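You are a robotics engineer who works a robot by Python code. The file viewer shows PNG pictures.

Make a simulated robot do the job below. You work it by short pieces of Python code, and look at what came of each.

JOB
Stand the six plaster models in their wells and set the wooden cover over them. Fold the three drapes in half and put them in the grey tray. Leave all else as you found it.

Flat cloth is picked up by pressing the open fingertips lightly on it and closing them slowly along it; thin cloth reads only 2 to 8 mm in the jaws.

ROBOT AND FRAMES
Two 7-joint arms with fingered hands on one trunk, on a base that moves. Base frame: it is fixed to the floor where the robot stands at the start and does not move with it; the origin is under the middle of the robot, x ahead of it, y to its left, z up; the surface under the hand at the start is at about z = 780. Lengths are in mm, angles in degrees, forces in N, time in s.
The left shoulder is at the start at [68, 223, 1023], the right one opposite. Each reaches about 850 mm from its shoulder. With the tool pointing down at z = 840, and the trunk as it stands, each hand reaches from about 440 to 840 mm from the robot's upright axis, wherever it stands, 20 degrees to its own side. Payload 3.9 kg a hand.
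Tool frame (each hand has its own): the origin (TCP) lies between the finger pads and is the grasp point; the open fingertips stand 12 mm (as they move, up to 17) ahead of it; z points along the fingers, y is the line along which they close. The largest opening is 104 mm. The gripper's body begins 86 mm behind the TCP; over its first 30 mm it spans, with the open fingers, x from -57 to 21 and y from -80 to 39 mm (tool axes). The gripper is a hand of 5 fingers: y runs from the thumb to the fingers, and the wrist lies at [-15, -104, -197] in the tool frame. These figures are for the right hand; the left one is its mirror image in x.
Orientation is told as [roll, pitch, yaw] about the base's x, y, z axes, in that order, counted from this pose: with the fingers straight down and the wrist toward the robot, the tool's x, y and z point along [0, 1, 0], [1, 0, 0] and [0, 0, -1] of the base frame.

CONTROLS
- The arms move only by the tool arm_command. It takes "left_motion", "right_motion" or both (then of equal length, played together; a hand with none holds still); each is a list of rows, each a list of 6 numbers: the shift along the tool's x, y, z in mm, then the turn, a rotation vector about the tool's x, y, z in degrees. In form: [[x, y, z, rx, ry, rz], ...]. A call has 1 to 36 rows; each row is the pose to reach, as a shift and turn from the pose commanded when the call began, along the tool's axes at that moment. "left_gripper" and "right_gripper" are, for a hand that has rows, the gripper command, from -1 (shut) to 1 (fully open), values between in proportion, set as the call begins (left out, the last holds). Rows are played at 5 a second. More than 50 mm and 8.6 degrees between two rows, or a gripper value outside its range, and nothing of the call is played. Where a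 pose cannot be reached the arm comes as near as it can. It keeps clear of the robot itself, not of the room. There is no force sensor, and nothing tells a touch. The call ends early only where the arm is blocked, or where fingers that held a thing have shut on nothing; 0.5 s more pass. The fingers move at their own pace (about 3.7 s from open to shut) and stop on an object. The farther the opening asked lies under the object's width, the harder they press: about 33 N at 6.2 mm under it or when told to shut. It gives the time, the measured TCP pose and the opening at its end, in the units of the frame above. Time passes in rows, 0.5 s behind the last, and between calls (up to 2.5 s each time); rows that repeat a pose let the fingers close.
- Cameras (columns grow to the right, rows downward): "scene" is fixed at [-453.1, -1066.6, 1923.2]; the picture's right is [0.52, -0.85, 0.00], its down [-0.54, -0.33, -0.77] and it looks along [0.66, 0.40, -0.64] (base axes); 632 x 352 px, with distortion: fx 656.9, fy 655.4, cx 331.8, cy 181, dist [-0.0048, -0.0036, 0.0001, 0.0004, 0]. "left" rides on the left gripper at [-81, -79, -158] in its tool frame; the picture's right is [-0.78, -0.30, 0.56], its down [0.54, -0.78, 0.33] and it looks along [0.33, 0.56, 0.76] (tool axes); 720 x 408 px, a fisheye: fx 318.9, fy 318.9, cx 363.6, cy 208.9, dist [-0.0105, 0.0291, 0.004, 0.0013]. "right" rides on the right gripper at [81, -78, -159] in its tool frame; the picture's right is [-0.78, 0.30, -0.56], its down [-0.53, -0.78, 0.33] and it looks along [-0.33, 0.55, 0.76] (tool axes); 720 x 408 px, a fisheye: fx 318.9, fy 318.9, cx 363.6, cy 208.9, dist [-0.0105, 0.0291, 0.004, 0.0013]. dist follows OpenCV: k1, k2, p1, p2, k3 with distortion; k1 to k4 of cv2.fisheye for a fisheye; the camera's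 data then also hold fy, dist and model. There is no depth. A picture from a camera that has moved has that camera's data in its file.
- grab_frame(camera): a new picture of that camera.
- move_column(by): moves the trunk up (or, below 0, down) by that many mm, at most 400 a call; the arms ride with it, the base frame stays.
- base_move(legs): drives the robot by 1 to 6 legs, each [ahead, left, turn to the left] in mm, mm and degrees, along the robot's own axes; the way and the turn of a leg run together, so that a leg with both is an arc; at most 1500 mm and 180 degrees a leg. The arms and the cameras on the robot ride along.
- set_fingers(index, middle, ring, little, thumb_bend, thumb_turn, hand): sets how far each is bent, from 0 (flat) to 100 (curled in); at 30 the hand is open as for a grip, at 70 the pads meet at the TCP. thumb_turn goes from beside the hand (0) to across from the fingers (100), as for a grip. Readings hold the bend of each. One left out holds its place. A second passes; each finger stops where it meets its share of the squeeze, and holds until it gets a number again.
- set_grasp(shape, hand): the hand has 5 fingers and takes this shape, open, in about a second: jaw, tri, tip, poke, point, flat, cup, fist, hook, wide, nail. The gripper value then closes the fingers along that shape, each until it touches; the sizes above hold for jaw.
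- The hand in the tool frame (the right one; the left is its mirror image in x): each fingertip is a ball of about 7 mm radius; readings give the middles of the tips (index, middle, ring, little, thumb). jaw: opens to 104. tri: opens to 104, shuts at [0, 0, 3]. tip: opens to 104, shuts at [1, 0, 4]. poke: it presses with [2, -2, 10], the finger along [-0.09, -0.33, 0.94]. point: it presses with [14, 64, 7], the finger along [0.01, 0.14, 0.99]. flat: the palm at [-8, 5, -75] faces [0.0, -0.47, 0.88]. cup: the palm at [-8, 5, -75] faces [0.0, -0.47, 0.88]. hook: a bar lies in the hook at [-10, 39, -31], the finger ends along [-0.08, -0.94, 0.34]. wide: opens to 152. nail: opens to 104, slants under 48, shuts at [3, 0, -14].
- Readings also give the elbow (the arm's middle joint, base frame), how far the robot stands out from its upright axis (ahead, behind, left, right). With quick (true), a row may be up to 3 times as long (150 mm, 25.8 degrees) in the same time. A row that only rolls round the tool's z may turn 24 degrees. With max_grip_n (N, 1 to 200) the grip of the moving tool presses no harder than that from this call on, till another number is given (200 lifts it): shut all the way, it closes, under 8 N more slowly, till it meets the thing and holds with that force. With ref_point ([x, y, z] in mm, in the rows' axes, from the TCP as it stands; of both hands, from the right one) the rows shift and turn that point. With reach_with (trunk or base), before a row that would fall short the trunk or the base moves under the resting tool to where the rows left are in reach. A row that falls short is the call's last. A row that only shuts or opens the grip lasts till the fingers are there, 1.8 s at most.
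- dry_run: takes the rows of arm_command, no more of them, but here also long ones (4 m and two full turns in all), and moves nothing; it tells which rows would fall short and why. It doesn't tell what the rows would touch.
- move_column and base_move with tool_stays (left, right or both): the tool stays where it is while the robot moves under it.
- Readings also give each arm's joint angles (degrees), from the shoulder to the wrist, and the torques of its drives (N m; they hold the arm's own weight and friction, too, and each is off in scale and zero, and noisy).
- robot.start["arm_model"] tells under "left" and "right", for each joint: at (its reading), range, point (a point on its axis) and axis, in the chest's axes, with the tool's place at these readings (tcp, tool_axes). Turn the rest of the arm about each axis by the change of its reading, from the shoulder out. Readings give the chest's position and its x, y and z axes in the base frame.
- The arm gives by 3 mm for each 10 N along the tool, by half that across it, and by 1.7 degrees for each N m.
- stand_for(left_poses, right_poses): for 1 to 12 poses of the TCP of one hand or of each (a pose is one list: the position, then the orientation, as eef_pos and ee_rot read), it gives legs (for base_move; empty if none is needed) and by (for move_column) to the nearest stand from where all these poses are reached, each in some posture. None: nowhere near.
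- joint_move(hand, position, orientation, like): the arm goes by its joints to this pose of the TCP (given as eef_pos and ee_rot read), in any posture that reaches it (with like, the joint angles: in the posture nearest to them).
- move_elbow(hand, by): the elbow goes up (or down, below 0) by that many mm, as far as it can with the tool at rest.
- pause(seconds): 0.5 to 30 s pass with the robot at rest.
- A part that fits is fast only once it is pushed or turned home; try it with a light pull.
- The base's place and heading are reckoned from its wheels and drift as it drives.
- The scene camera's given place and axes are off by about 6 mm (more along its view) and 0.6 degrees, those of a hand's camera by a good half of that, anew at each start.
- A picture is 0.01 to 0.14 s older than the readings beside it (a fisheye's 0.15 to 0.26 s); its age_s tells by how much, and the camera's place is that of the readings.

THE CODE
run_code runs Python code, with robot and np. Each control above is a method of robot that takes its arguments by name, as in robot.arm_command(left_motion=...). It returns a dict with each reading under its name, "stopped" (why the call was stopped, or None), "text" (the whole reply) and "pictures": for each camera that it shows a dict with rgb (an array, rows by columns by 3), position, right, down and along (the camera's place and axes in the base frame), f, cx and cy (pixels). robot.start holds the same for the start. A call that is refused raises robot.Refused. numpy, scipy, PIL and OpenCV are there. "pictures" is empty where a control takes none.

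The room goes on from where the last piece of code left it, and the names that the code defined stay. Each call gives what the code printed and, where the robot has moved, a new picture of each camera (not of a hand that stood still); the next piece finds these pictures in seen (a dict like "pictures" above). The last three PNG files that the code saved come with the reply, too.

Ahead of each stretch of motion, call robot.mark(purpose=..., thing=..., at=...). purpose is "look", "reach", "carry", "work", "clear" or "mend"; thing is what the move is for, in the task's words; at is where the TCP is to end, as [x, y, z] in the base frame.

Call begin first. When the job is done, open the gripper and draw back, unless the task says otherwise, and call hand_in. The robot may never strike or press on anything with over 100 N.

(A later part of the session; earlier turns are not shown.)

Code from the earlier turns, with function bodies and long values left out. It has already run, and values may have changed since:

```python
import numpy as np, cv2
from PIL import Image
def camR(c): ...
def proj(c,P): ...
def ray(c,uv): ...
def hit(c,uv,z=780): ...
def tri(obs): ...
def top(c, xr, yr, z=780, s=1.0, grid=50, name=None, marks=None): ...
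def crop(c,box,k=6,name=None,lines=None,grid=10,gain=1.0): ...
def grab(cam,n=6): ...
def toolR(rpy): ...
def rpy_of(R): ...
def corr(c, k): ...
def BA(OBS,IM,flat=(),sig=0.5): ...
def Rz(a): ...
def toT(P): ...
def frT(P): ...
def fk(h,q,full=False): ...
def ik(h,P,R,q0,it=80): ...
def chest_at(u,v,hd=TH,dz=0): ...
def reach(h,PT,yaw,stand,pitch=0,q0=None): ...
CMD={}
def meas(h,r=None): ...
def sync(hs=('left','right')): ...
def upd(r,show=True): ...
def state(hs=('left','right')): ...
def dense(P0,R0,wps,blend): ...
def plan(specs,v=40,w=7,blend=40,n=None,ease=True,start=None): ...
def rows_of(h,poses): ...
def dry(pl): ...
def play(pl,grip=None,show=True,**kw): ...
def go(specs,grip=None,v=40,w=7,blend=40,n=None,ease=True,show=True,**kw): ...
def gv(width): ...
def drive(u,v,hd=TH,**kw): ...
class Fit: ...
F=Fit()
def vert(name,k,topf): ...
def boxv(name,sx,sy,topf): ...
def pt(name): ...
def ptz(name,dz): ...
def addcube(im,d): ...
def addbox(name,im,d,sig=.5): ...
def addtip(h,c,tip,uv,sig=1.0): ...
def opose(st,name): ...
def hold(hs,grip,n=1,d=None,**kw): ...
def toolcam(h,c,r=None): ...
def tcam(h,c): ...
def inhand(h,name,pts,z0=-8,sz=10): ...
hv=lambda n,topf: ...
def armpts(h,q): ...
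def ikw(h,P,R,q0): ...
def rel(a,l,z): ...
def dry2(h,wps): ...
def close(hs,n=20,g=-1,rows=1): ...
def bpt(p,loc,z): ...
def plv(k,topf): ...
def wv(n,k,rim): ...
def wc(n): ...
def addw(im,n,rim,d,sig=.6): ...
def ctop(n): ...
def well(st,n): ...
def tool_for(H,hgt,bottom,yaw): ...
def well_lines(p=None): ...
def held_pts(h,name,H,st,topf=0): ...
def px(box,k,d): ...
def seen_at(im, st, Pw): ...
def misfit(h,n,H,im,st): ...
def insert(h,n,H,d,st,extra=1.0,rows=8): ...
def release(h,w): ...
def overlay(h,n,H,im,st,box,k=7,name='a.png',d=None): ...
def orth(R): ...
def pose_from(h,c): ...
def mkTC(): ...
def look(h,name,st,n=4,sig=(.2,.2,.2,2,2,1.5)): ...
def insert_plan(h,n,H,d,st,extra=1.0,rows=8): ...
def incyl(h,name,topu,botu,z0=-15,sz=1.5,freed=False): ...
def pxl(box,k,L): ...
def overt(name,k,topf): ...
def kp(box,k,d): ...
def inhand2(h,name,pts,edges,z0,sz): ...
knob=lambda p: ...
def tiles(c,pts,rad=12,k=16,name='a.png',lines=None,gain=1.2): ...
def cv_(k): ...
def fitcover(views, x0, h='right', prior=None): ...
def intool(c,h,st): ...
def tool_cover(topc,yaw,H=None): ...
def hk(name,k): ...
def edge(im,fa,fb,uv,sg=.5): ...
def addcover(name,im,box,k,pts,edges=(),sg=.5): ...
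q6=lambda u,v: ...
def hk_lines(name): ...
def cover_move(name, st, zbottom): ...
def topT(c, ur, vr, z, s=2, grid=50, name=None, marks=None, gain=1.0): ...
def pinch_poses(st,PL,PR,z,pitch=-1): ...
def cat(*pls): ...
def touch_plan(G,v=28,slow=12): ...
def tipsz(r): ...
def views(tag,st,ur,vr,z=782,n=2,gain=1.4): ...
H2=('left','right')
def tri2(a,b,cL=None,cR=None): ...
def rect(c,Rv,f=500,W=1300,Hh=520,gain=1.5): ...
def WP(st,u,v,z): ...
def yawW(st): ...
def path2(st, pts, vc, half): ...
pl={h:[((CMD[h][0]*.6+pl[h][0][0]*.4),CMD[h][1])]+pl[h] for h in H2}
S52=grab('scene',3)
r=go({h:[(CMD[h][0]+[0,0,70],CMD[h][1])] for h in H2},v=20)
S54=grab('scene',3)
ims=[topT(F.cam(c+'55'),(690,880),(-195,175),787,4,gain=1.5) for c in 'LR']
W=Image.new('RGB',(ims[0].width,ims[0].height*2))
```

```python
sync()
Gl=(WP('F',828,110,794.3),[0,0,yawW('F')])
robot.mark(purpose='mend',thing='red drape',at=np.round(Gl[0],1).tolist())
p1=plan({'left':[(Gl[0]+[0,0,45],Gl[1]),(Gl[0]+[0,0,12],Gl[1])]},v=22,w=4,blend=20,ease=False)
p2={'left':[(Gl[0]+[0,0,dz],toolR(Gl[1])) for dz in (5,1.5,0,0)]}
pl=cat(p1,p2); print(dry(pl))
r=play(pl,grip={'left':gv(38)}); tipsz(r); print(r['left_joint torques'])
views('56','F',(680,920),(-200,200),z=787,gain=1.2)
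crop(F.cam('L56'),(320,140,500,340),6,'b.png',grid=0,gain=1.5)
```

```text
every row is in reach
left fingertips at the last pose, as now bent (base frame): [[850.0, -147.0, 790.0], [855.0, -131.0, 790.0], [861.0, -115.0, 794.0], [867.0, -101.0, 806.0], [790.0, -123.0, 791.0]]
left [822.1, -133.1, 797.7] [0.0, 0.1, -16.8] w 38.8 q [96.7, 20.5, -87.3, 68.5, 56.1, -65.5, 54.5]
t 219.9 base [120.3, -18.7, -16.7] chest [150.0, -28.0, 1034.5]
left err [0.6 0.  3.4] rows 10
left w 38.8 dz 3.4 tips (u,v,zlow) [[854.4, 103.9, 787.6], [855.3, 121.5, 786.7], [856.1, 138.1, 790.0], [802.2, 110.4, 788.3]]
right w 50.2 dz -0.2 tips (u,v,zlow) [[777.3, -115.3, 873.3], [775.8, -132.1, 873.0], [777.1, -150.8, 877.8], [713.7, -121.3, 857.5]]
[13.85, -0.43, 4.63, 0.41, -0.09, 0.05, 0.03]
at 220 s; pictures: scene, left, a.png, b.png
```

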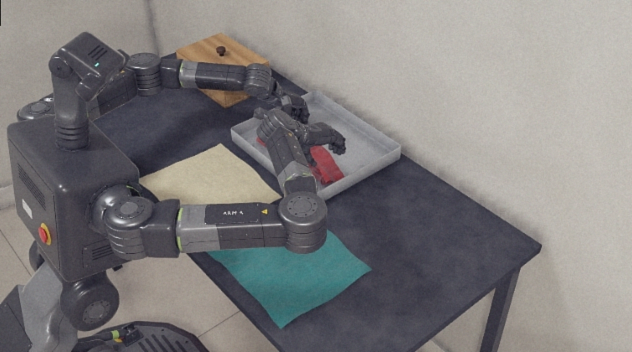

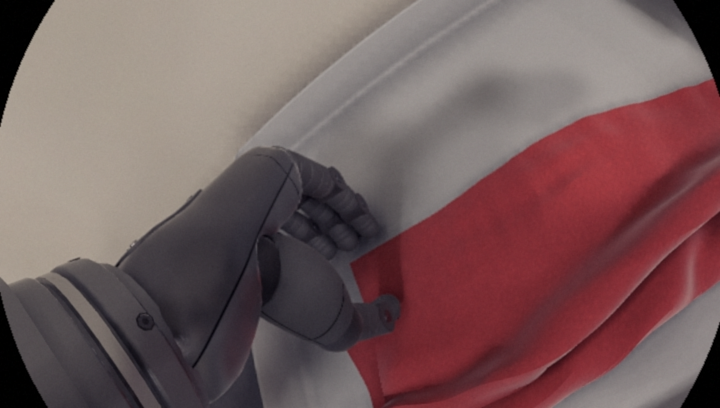

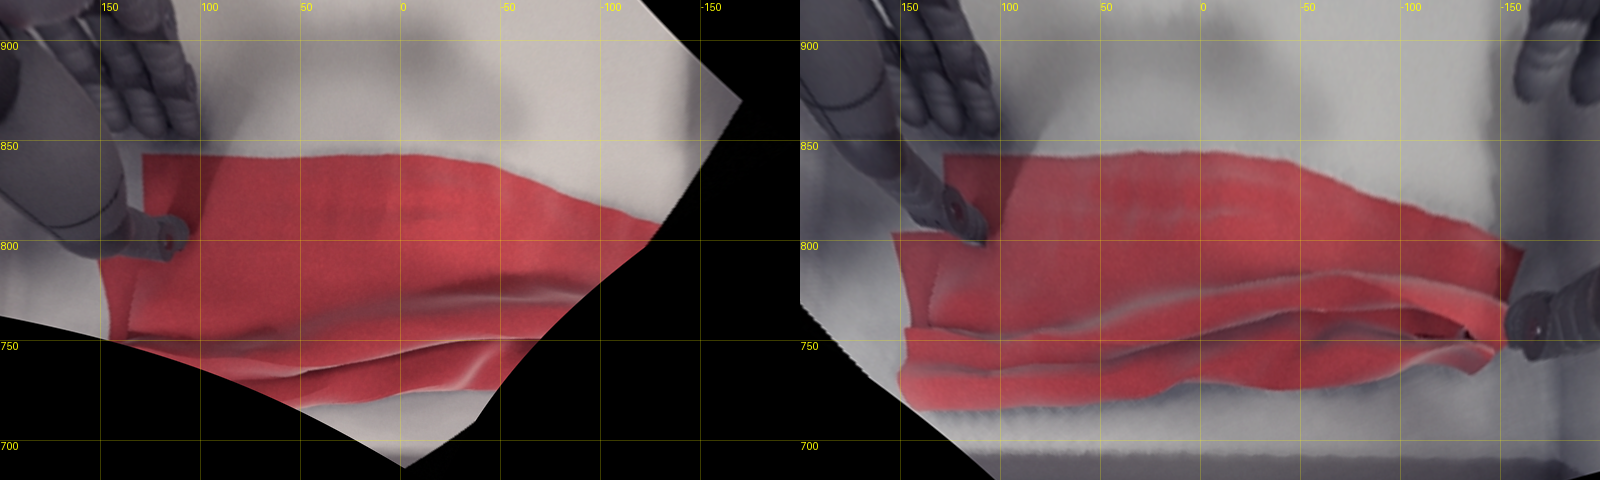

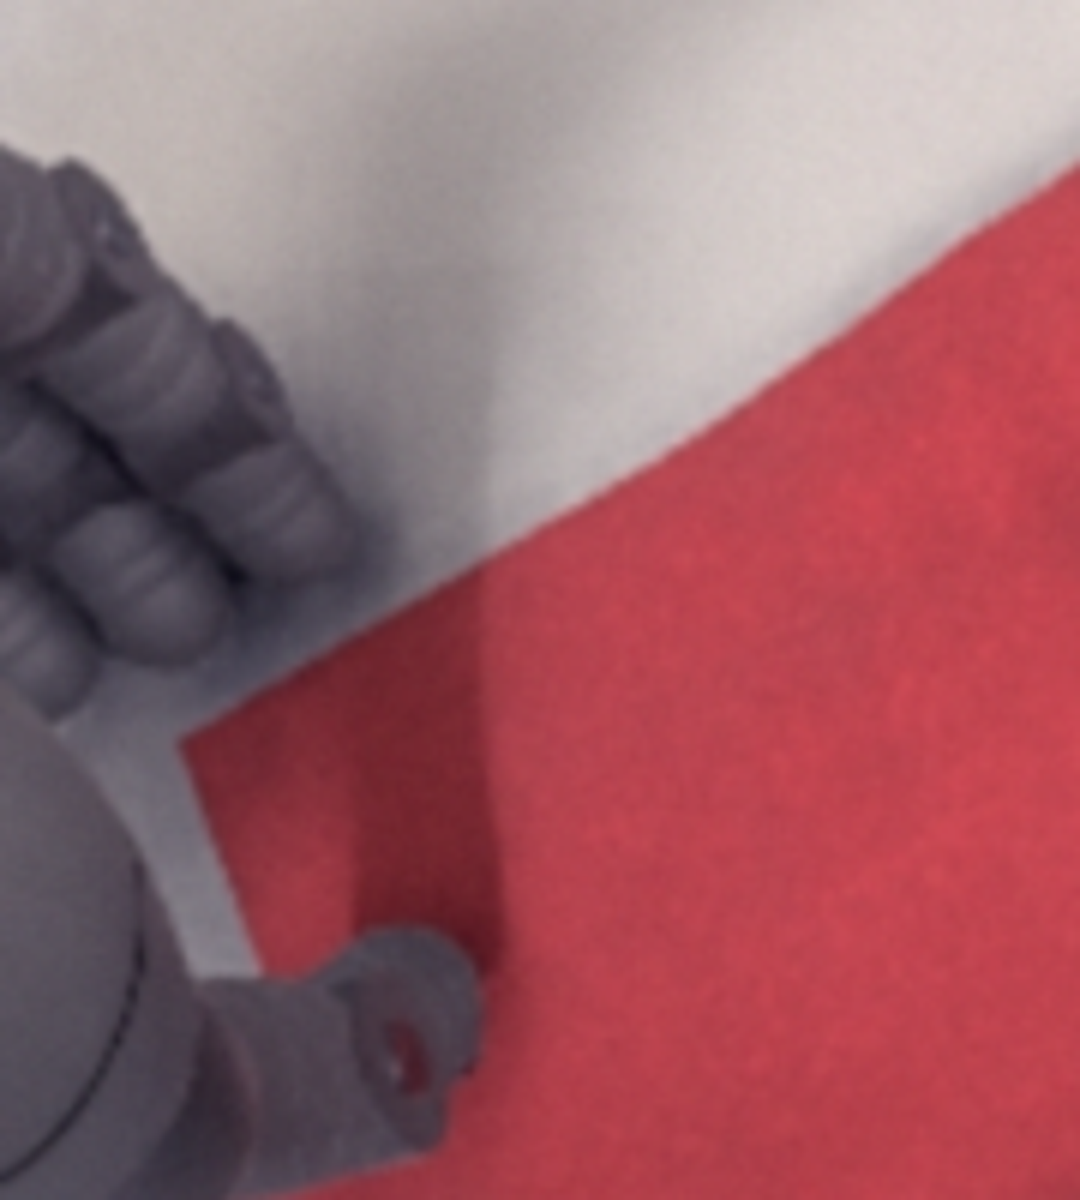

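```python
P,R=CMD['left']; du=frT([1,0,0])
rows=[(P+[0,0,2.5]+du*12*min(1,i/6),R) for i in range(11)]
robot.mark(purpose='mend',thing='red drape',at=np.round(rows[-1][0],1).tolist())
r=play({'left':rows},grip={'left':-1},max_grip_n=30); tipsz(r); print(r['left_fingertips'])
views('57','F',(680,920),(-200,200),z=787,gain=1.2)
crop(F.cam('L57'),(320,140,500,340),6,'b.png',grid=0,gain=1.5); crop(F.cam('R57'),(0,30,200,200),6,'c.png',grid=0,gain=1.7)
```

```text
left [832.6, -136.3, 796.4] [0.1, 0.0, -16.8] w 0.0 q [96.6, 19.0, -86.9, 64.8, 56.5, -64.5, 52.4]
t 222.6 base [120.3, -18.7, -16.7] chest [150.8, -28.2, 1034.2]
left err [-0.3  0.3 -0.4] rows 11
left w 0.0 dz -0.4 tips (u,v,zlow) [[839.6, 104.1, 787.0], [836.9, 120.9, 787.2], [839.1, 138.4, 788.8], [834.9, 111.7, 789.3]]
right w 50.2 dz 0.1 tips (u,v,zlow) [[777.5, -115.4, 873.6], [776.0, -132.2, 873.3], [777.3, -150.8, 878.1], [713.9, -121.4, 857.8]]
[[-6.1, 0.0, 2.4], [10.7, -2.7, 2.2], [28.2, -0.5, 0.6], [42.3, 2.3, -11.5], [1.5, -4.7, 0.1]]
at 223 s; pictures: scene, left, a.png, b.png, c.png
```

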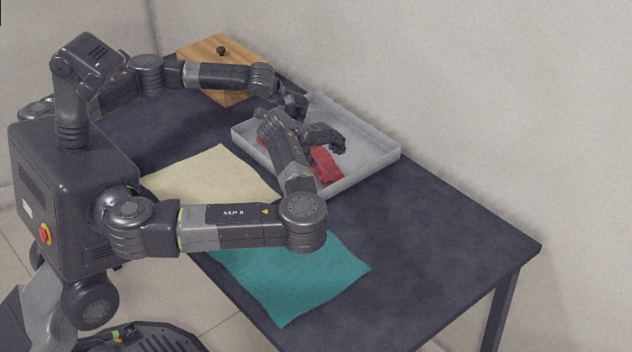

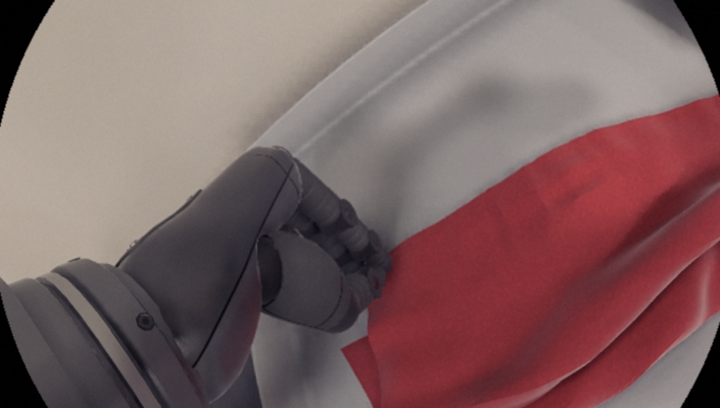

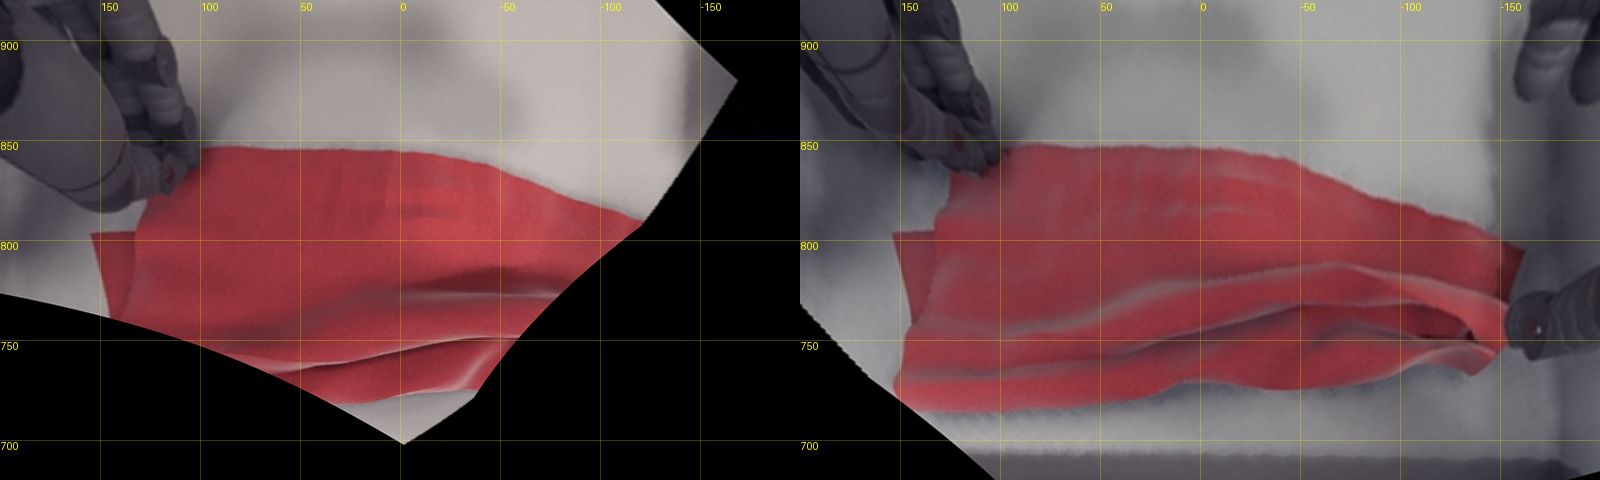

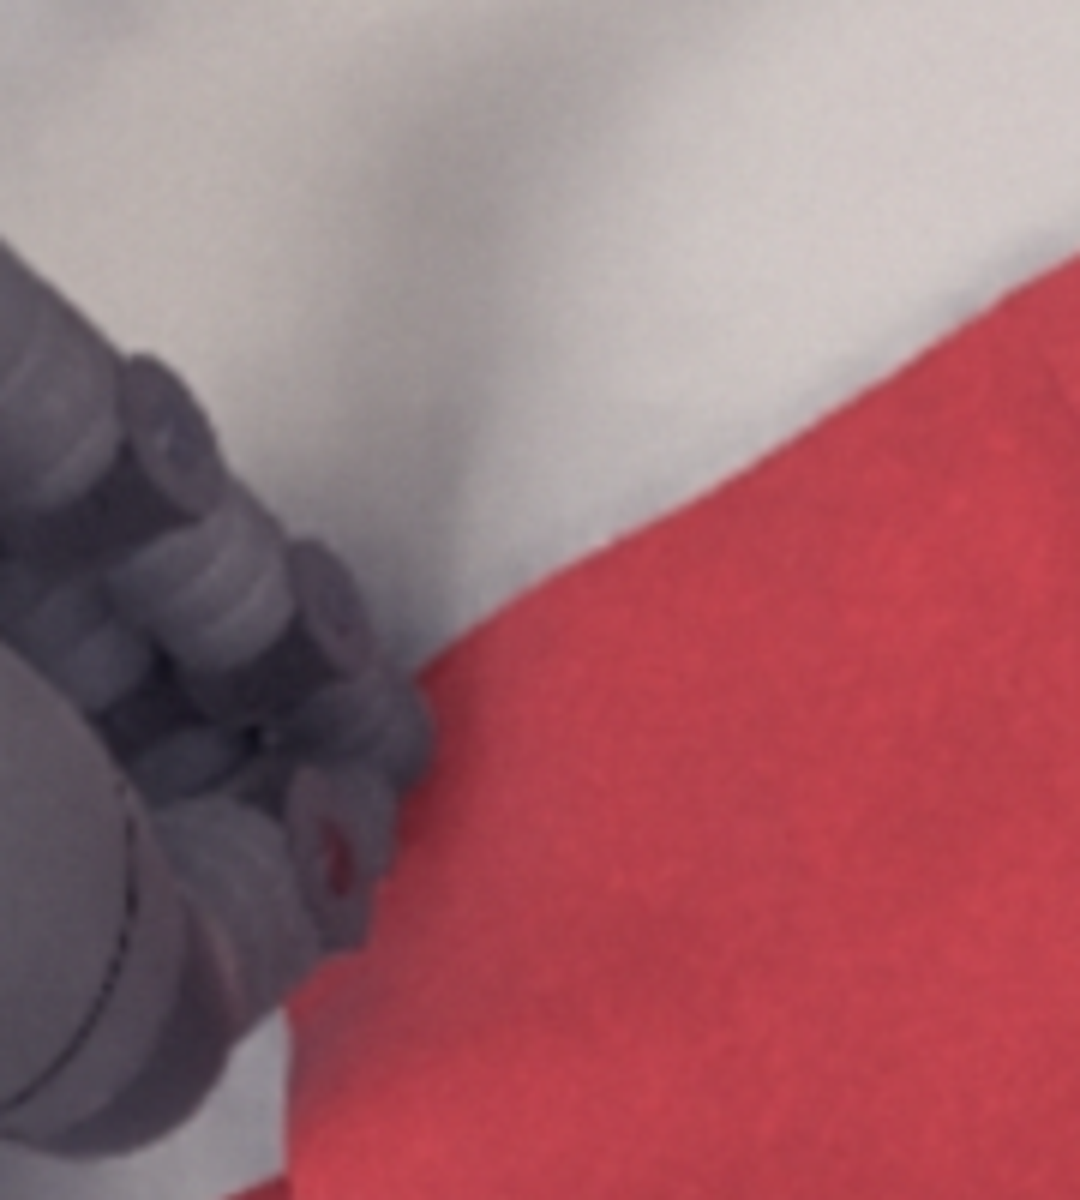

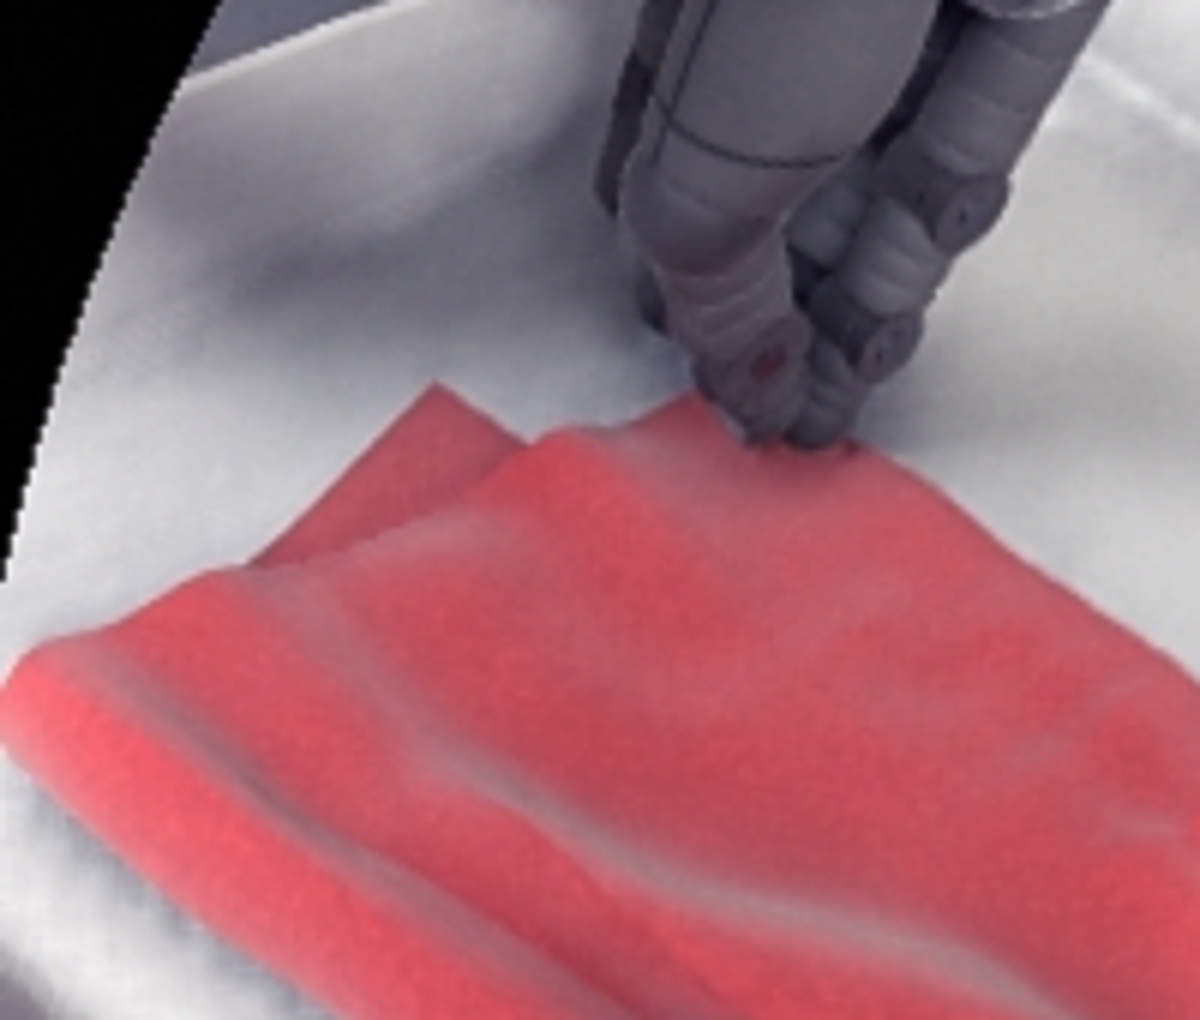

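```python
yw=yawW('F')
Gr=(WP('F',839,-121,798.3),[0,-3,yw])
robot.mark(purpose='mend',thing='red drape',at=np.round(Gr[0],1).tolist())
Pl,Rl=CMD['left']
p1=plan({'right':[(Gr[0]+[0,0,62],Gr[1]),(Gr[0]+[0,0,12],Gr[1])],'left':[(Pl+[0,0,45],Rl),(WP('F',742,118,862),[0,0,yw])]},v=20,w=4,blend=18,ease=False)
p2={'right':[(Gr[0]+[0,0,dz],toolR(Gr[1])) for dz in (5,1.5,0,0)],'left':[p1['left'][-1]]*4}
pl=cat(p1,p2); print(dry(pl))
r=play(pl,grip={'right':gv(90),'left':gv(64)}); tipsz(r)
views('58','F',(680,920),(-200,200),z=787,gain=1.2)
crop(F.cam('R58'),(200,200,420,408),5,'b.png',grid=0,gain=1.7); crop(F.cam('L58'),(560,0,720,180),6,'c.png',grid=0,gain=1.5)
```

```text
every row is in reach
left fingertips at the last pose, as now bent (base frame): [[739.0, -106.0, 859.0], [741.0, -89.0, 860.0], [749.0, -74.0, 861.0], [755.0, -60.0, 874.0], [737.0, -98.0, 862.0]]
right fingertips at the last pose, as now bent (base frame): [[799.0, -361.0, 796.0], [794.0, -377.0, 796.0], [789.0, -394.0, 800.0], [786.0, -408.0, 813.0], [735.0, -348.0, 793.0]]
right [766.1, -357.6, 799.1] [0.1, -2.7, -16.7] w 90.8 q [95.9, 26.4, -86.8, 70.7, 54.7, -61.8, 52.2]
left [741.1, -100.4, 861.5] [0.1, 0.0, -16.8] w 61.9 q [101.9, 31.3, -84.9, 94.7, 57.4, -78.8, 65.2]
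t 225.2 base [120.3, -18.7, -16.7] chest [150.6, -27.6, 1035.2]
right err [ 0.4 -0.   0.8] rows 12
left err [-0.3  0.4 -0.5] rows 12
left w 61.9 dz -0.5 tips (u,v,zlow) [[780.9, 111.9, 849.9], [780.5, 129.2, 850.5], [781.1, 145.6, 854.6], [701.4, 119.1, 851.3]]
right w 90.8 dz 0.8 tips (u,v,zlow) [[890.4, -114.8, 791.0], [891.2, -131.9, 790.9], [891.9, -148.6, 793.9], [786.5, -121.6, 786.5]]
at 225 s; pictures: scene, right, left, a.png, b.png, c.png
```

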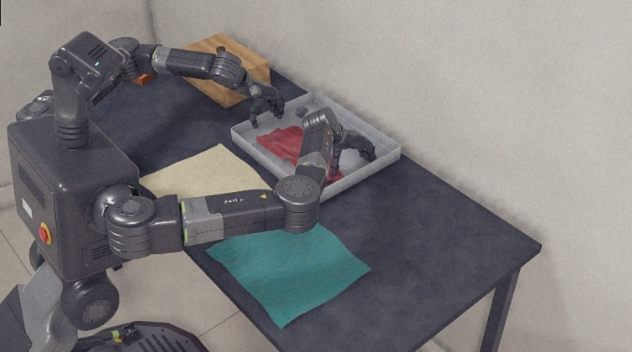

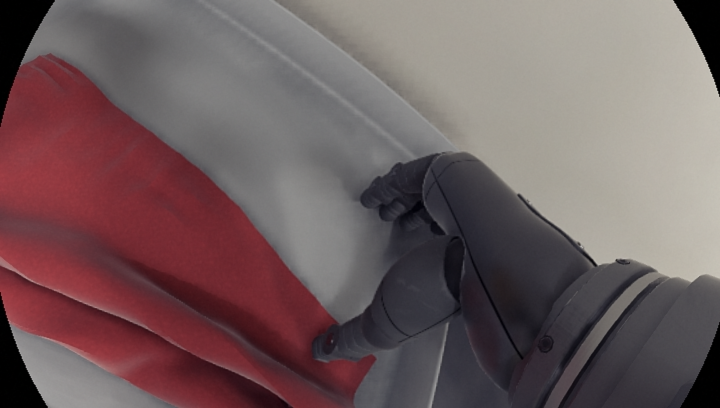

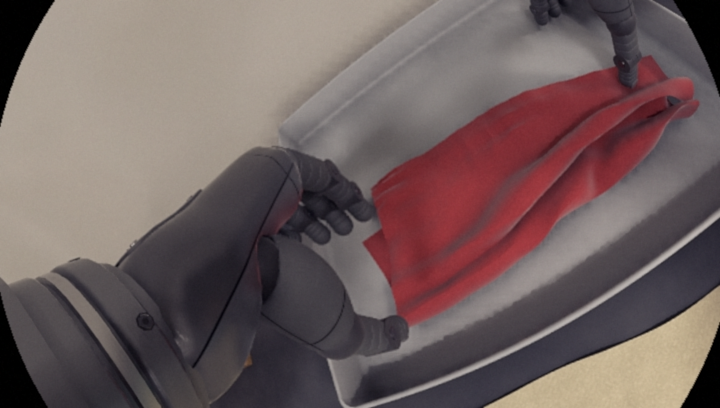

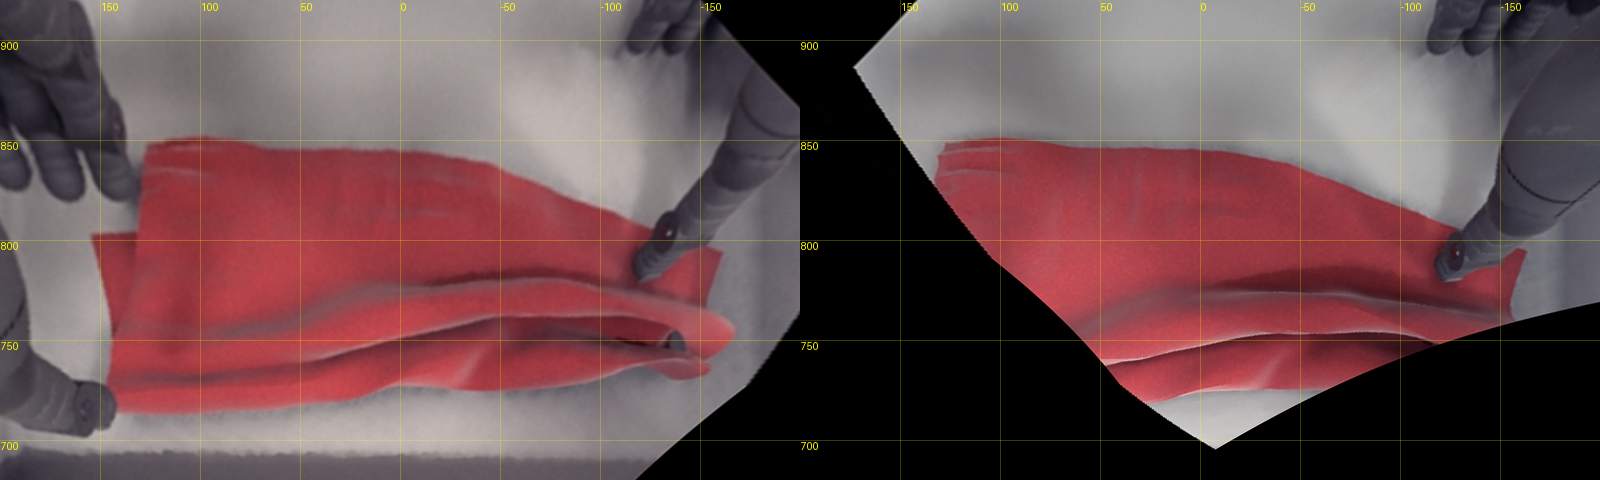

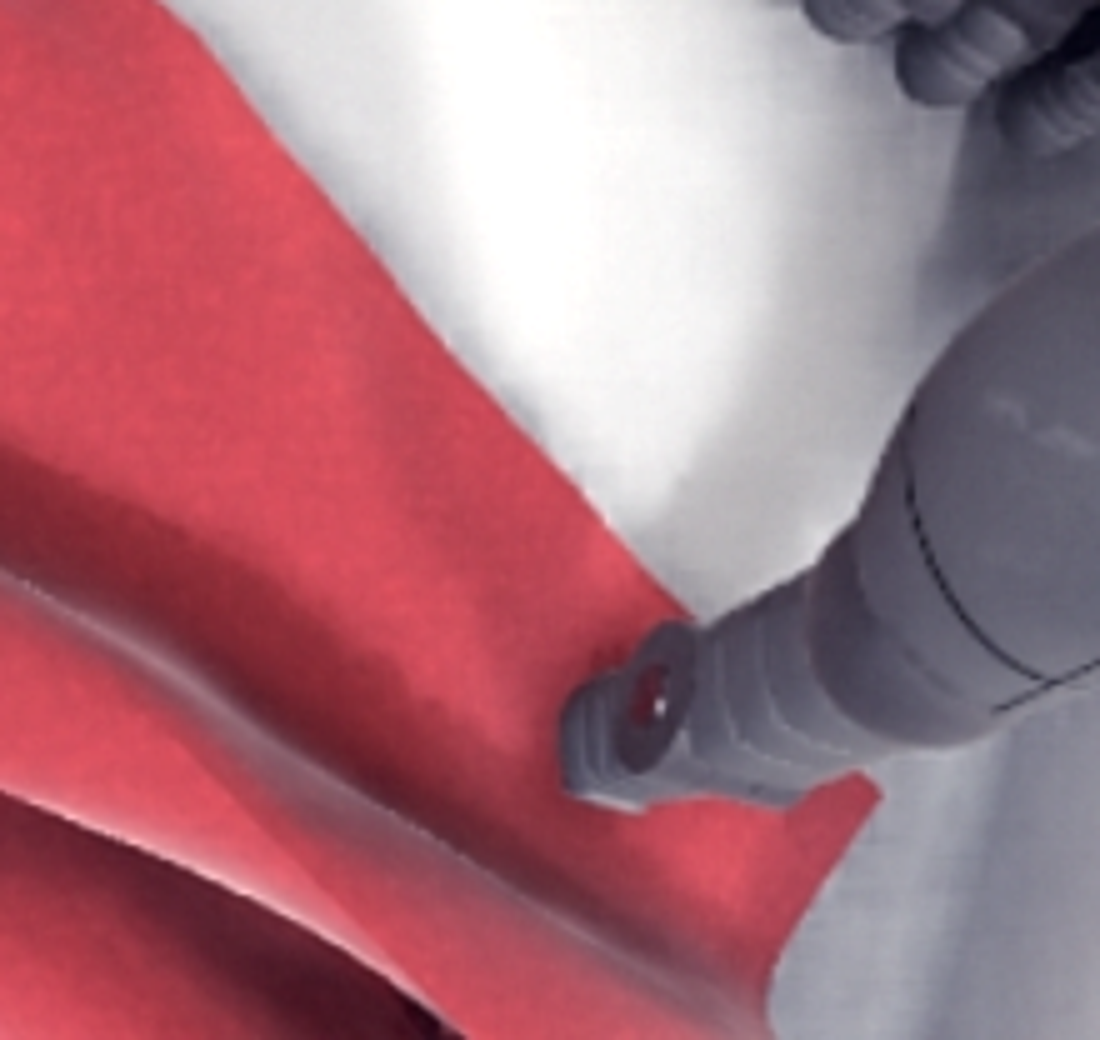

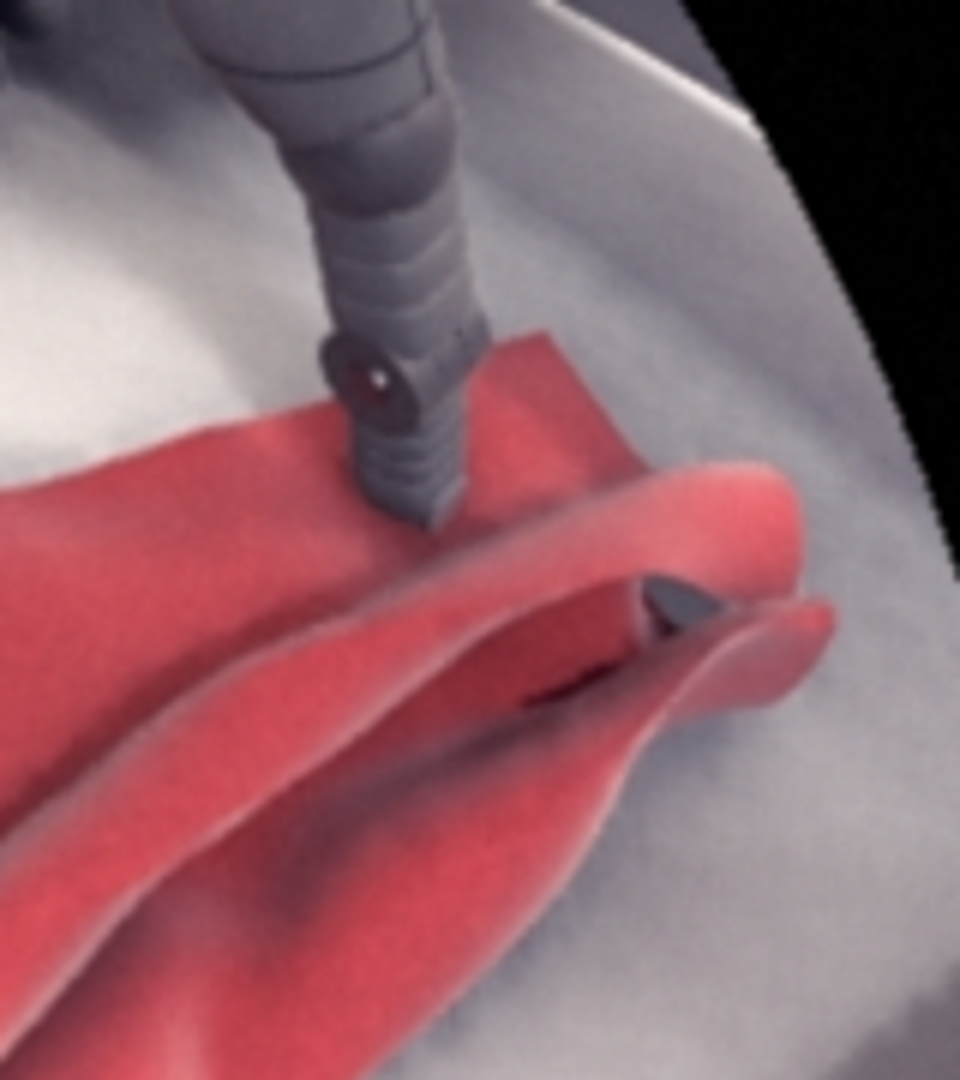

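```python
P,R=CMD['right']
tg=P+frT([52,0,0])
robot.mark(purpose='mend',thing='red drape',at=np.round(tg,1).tolist())
r=go({'right':[(tg,R)]},v=6); tipsz(r)
views('59','F',(680,920),(-200,200),z=787,gain=1.2)
crop(F.cam('L59'),(520,0,720,200),6,'c.png',grid=0,gain=1.5)
```

```text
right [816.2, -372.6, 798.5] [0.0, -2.6, -16.7] w 90.4 q [95.7, 16.8, -84.2, 49.2, 59.2, -56.7, 39.5]
t 227.9 base [120.3, -18.7, -16.7] chest [150.7, -27.4, 1035.2]
right err [0.8 0.2 0.2] rows 11
left w 61.9 dz -0.6 tips (u,v,zlow) [[780.9, 111.9, 849.8], [780.5, 129.2, 850.4], [781.1, 145.6, 854.5], [701.4, 119.1, 851.2]]
right w 90.4 dz 0.2 tips (u,v,zlow) [[942.7, -114.8, 790.3], [943.5, -131.9, 790.2], [944.2, -148.6, 793.3], [838.8, -121.6, 786.0]]
at 228 s; pictures: scene, right, a.png, c.png
```

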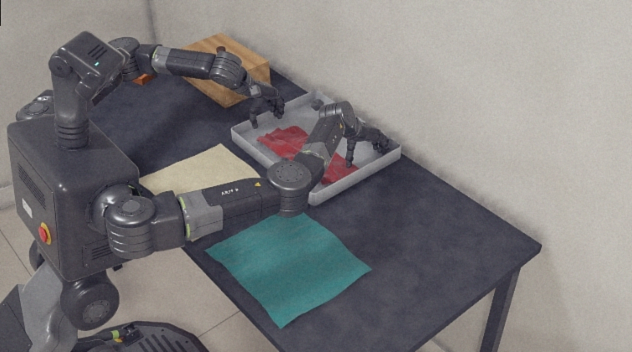

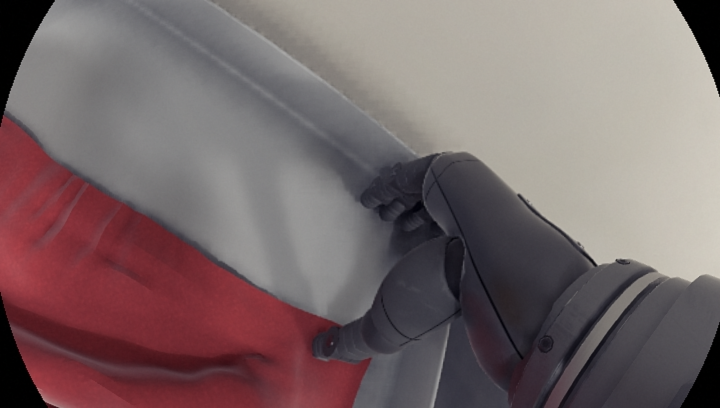

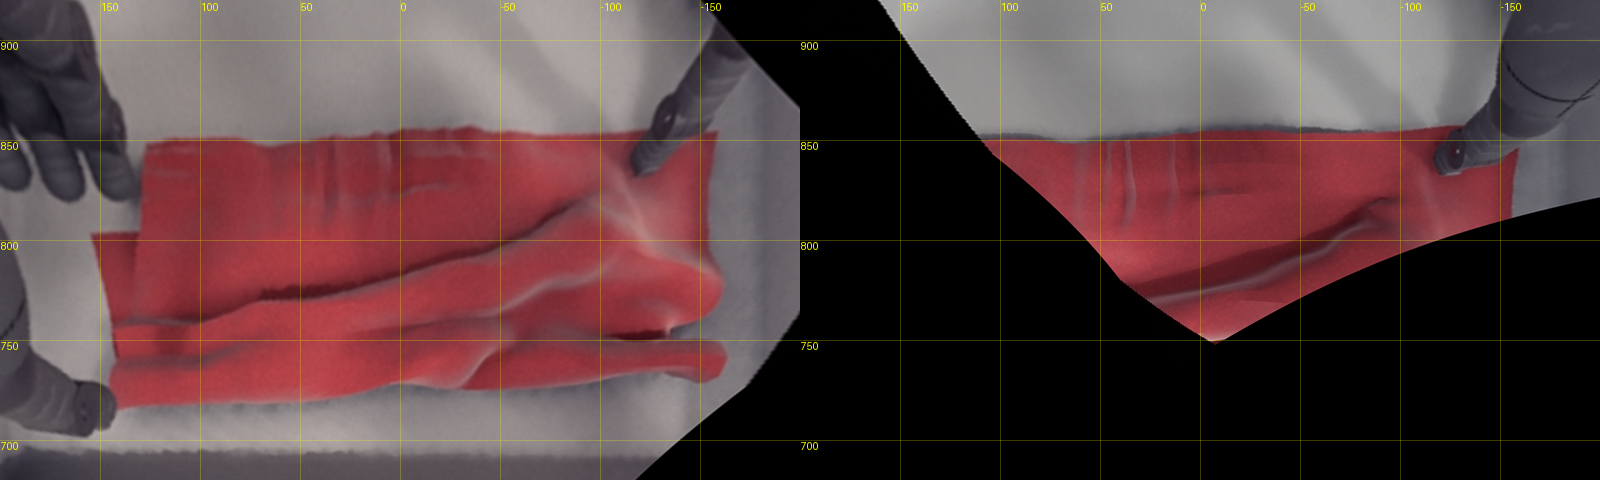

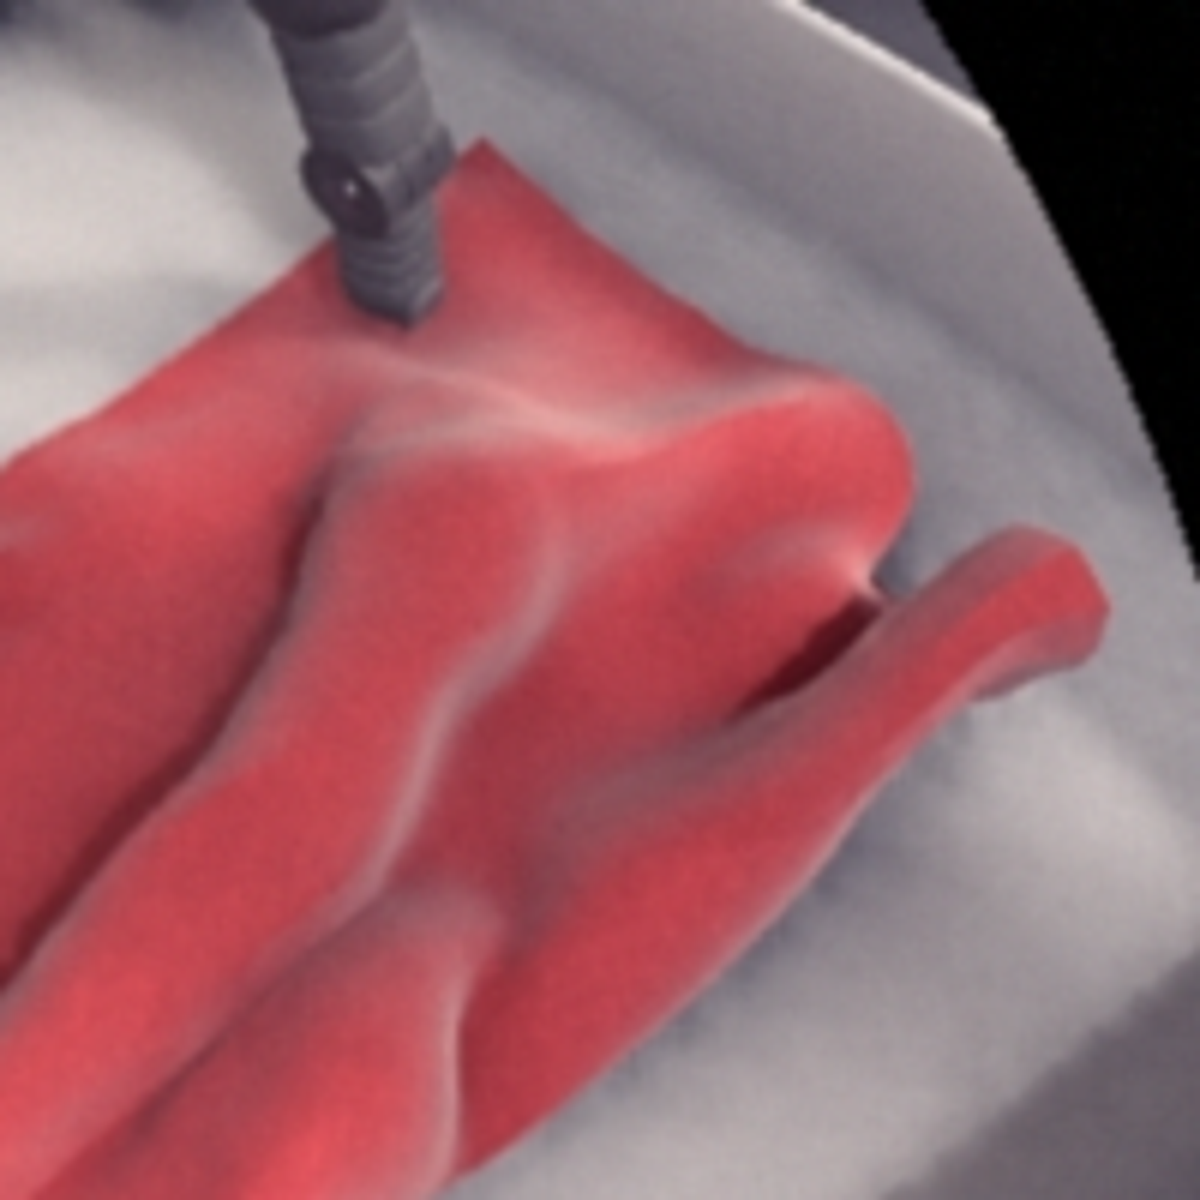

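```python
robot.mark(purpose='mend',thing='red drape',at=np.round(WP('F',735,-112,850),1).tolist())
P,R=CMD['right']
r=go({'right':[(P+[0,0,45],R),(WP('F',740,-118,856),[0,0,yw])],'left':[(WP('F',738,112,856),[0,0,yw])]},v=28,blend=20)
for h in H2: r=upd(robot.set_grasp(shape='flat',hand=h),[h])
for h in H2: print(r[h+'_fingertips'],r[h+'_bend'])
views('60','F',(680,920),(-200,200),z=787,gain=1.2)
```

```text
right [672.2, -326.5, 855.6] [-0.1, 0.1, -16.9] w 89.7 q [101.6, 36.5, -85.2, 96.7, 58.1, -76.8, 62.8]
left [735.8, -105.2, 855.5] [0.1, 0.0, -16.8] w 61.9 q [101.5, 30.7, -85.1, 95.4, 56.6, -79.1, 66.5]
t 230.2 base [120.3, -18.7, -16.7] chest [150.9, -27.9, 1034.3]
right err [ 0.5 -0.2 -0.4] rows 9
left err [-0.   0.2 -0.5] rows 9
left [735.8, -105.2, 855.6] [0.1, 0.0, -16.8] w 96.1 q [101.5, 30.7, -85.1, 95.4, 56.6, -79.1, 66.5]
t 231.1 base [120.3, -18.7, -16.7] chest [150.9, -27.9, 1034.3]
right [672.3, -326.6, 855.7] [-0.1, 0.2, -16.9] w 96.1 q [101.7, 36.4, -85.2, 96.6, 58.2, -76.9, 62.7]
t 232.0 base [120.3, -18.7, -16.7] chest [150.9, -27.9, 1034.3]
[[-12.5, 96.2, -25.4], [11.0, 105.8, -20.1], [34.1, 97.4, -24.6], [53.9, 72.9, -33.2], [-41.2, 56.4, -47.0]] [0.0, 0.0, 0.0, 3.0, 32.0, 0.0]
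[[11.4, 93.9, -20.6], [-11.0, 100.9, -14.5], [-31.9, 93.7, -18.9], [-53.5, 73.1, -31.8], [49.0, 50.9, -45.0]] [3.0, 4.0, 4.0, 4.0, 33.0, 16.0]
at 232 s; pictures: scene, right, left, a.png
```

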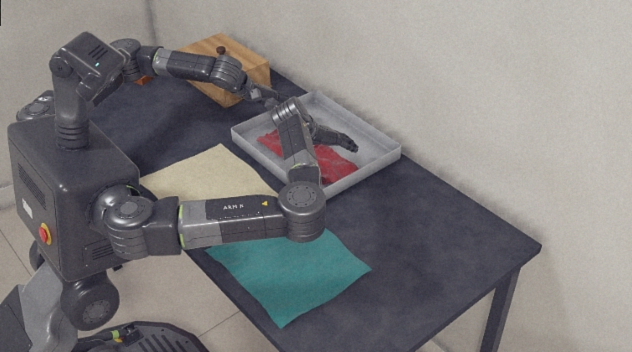

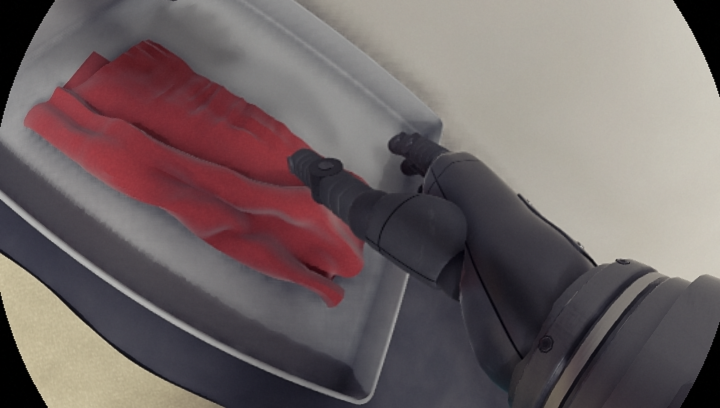

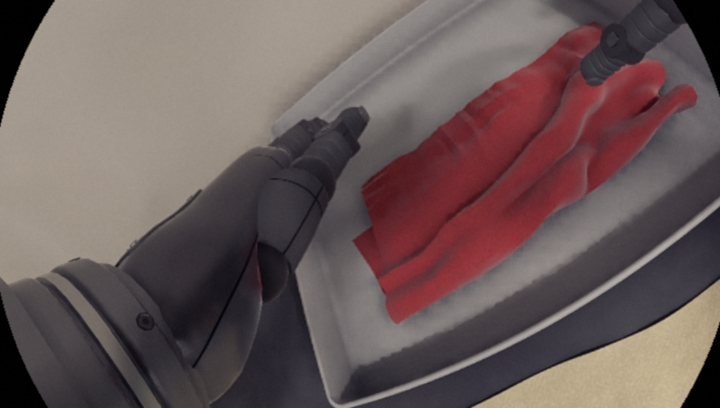

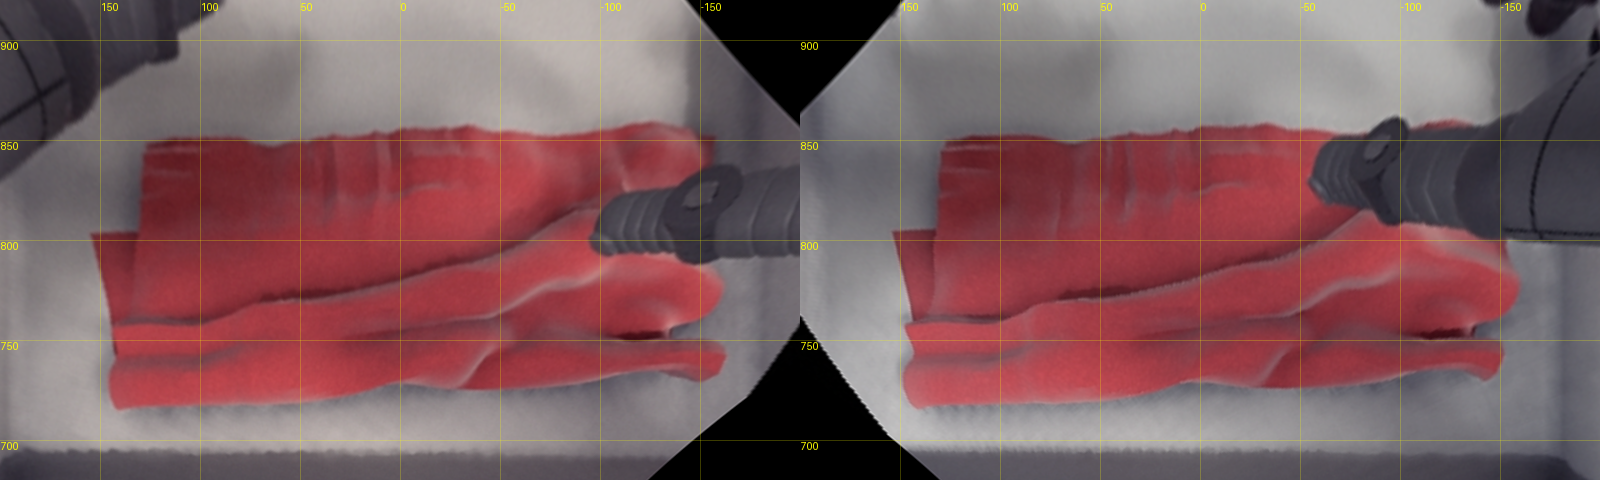

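```python
def tip_pose(h,st,uvz,rpy,tip):
    # TCP that puts the given tip's lowest point at uvz (table frame)
    R=toolR(rpy); t=np.array(tip,float)*([-1,1,1] if h=='left' else 1)
    return WP(st,uvz[0],uvz[1],uvz[2]+7)-R@t,R
MID=(-11,105.8,-20.1)
rp={'left':[0,4,yw-8],'right':[0,4,yw+8]}
A={'left':tip_pose('left','F',(832,106,785.4),rp['left'],MID),'right':tip_pose('right','F',(836,-112,785.2),rp['right'],MID)}
p1=plan({h:[(A[h][0]+[0,0,10],A[h][1])] for h in H2},v=20,w=4,ease=False)
p2={h:[(A[h][0]+[0,0,dz],A[h][1]) for dz in (4,1,0,0)] for h in H2}
pl=cat(p1,p2); print(dry(pl))
robot.mark(purpose='mend',thing='red drape',at=np.round(A['right'][0]+frT([60,0,0]),1).tolist())
r=play(pl); tipsz(r)
dzs=[meas(h)[0][2]-CMD[h][0][2] for h in H2]
if not r['stopped'] and max(dzs)<3:
    r=go({h:[(CMD[h][0]+frT([60,0,0]),CMD[h][1])] for h in H2},v=7); tipsz(r)
views('61','F',(680,960),(-200,200),z=787,gain=1.2)
```

```text
every row is in reach
left fingertips at the last pose, as now bent (base frame): [[806.0, -155.0, 797.0], [824.0, -138.0, 792.0], [826.0, -114.0, 796.0], [813.0, -85.0, 807.0], [760.0, -165.0, 822.0]]
right fingertips at the last pose, as now bent (base frame): [[758.0, -324.0, 795.0], [761.0, -347.0, 786.0], [750.0, -367.0, 792.0], [728.0, -385.0, 806.0], [723.0, -281.0, 821.0]]
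left [722.2, -103.1, 780.0] [0.1, 3.9, -24.7] w 96.1 q [94.8, 32.0, -88.4, 94.7, 55.8, -70.4, 60.1]
right [661.3, -320.9, 780.1] [-0.1, 3.8, -8.7] w 0.0 q [94.7, 37.5, -88.2, 95.6, 57.4, -67.8, 55.8]
t 233.8 base [120.3, -18.7, -16.7] chest [150.0, -27.6, 1035.3]
left err [-0.2  0.3  0.3] rows 8
right err [-0.   0.2  0.6] rows 8
left w 96.1 dz 0.3 tips (u,v,zlow) [[819.3, 84.2, 791.8], [832.6, 105.6, 785.5], [826.9, 130.2, 791.0], [777.2, 62.5, 815.6]]
right w 0.0 dz 0.6 tips (u,v,zlow) [[821.0, -91.3, 787.4], [835.8, -112.7, 785.5], [831.8, -133.6, 790.2], [781.9, -66.6, 816.1]]
left [779.4, -120.4, 779.6] [0.1, 4.0, -24.7] w 96.1 q [95.7, 25.8, -88.2, 78.4, 60.0, -65.6, 50.5]
right [719.2, -338.5, 779.4] [-0.1, 4.0, -8.7] w 0.0 q [95.5, 30.6, -87.8, 78.9, 61.8, -63.7, 46.0]
t 236.5 base [120.4, -18.7, -16.7] chest [151.3, -28.0, 1034.1]
left err [-0.4  0.6 -0.1] rows 11
right err [ 0.5  0.1 -0.1] rows 11
left w 96.1 dz -0.1 tips (u,v,zlow) [[879.1, 84.1, 791.2], [891.6, 106.0, 784.0], [886.7, 130.0, 790.4], [837.0, 62.4, 815.1]]
right w 0.0 dz -0.1 tips (u,v,zlow) [[881.6, -91.6, 786.4], [896.4, -112.9, 784.4], [892.4, -133.9, 789.1], [842.6, -66.8, 815.2]]
at 237 s; pictures: scene, right, left, a.png
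```

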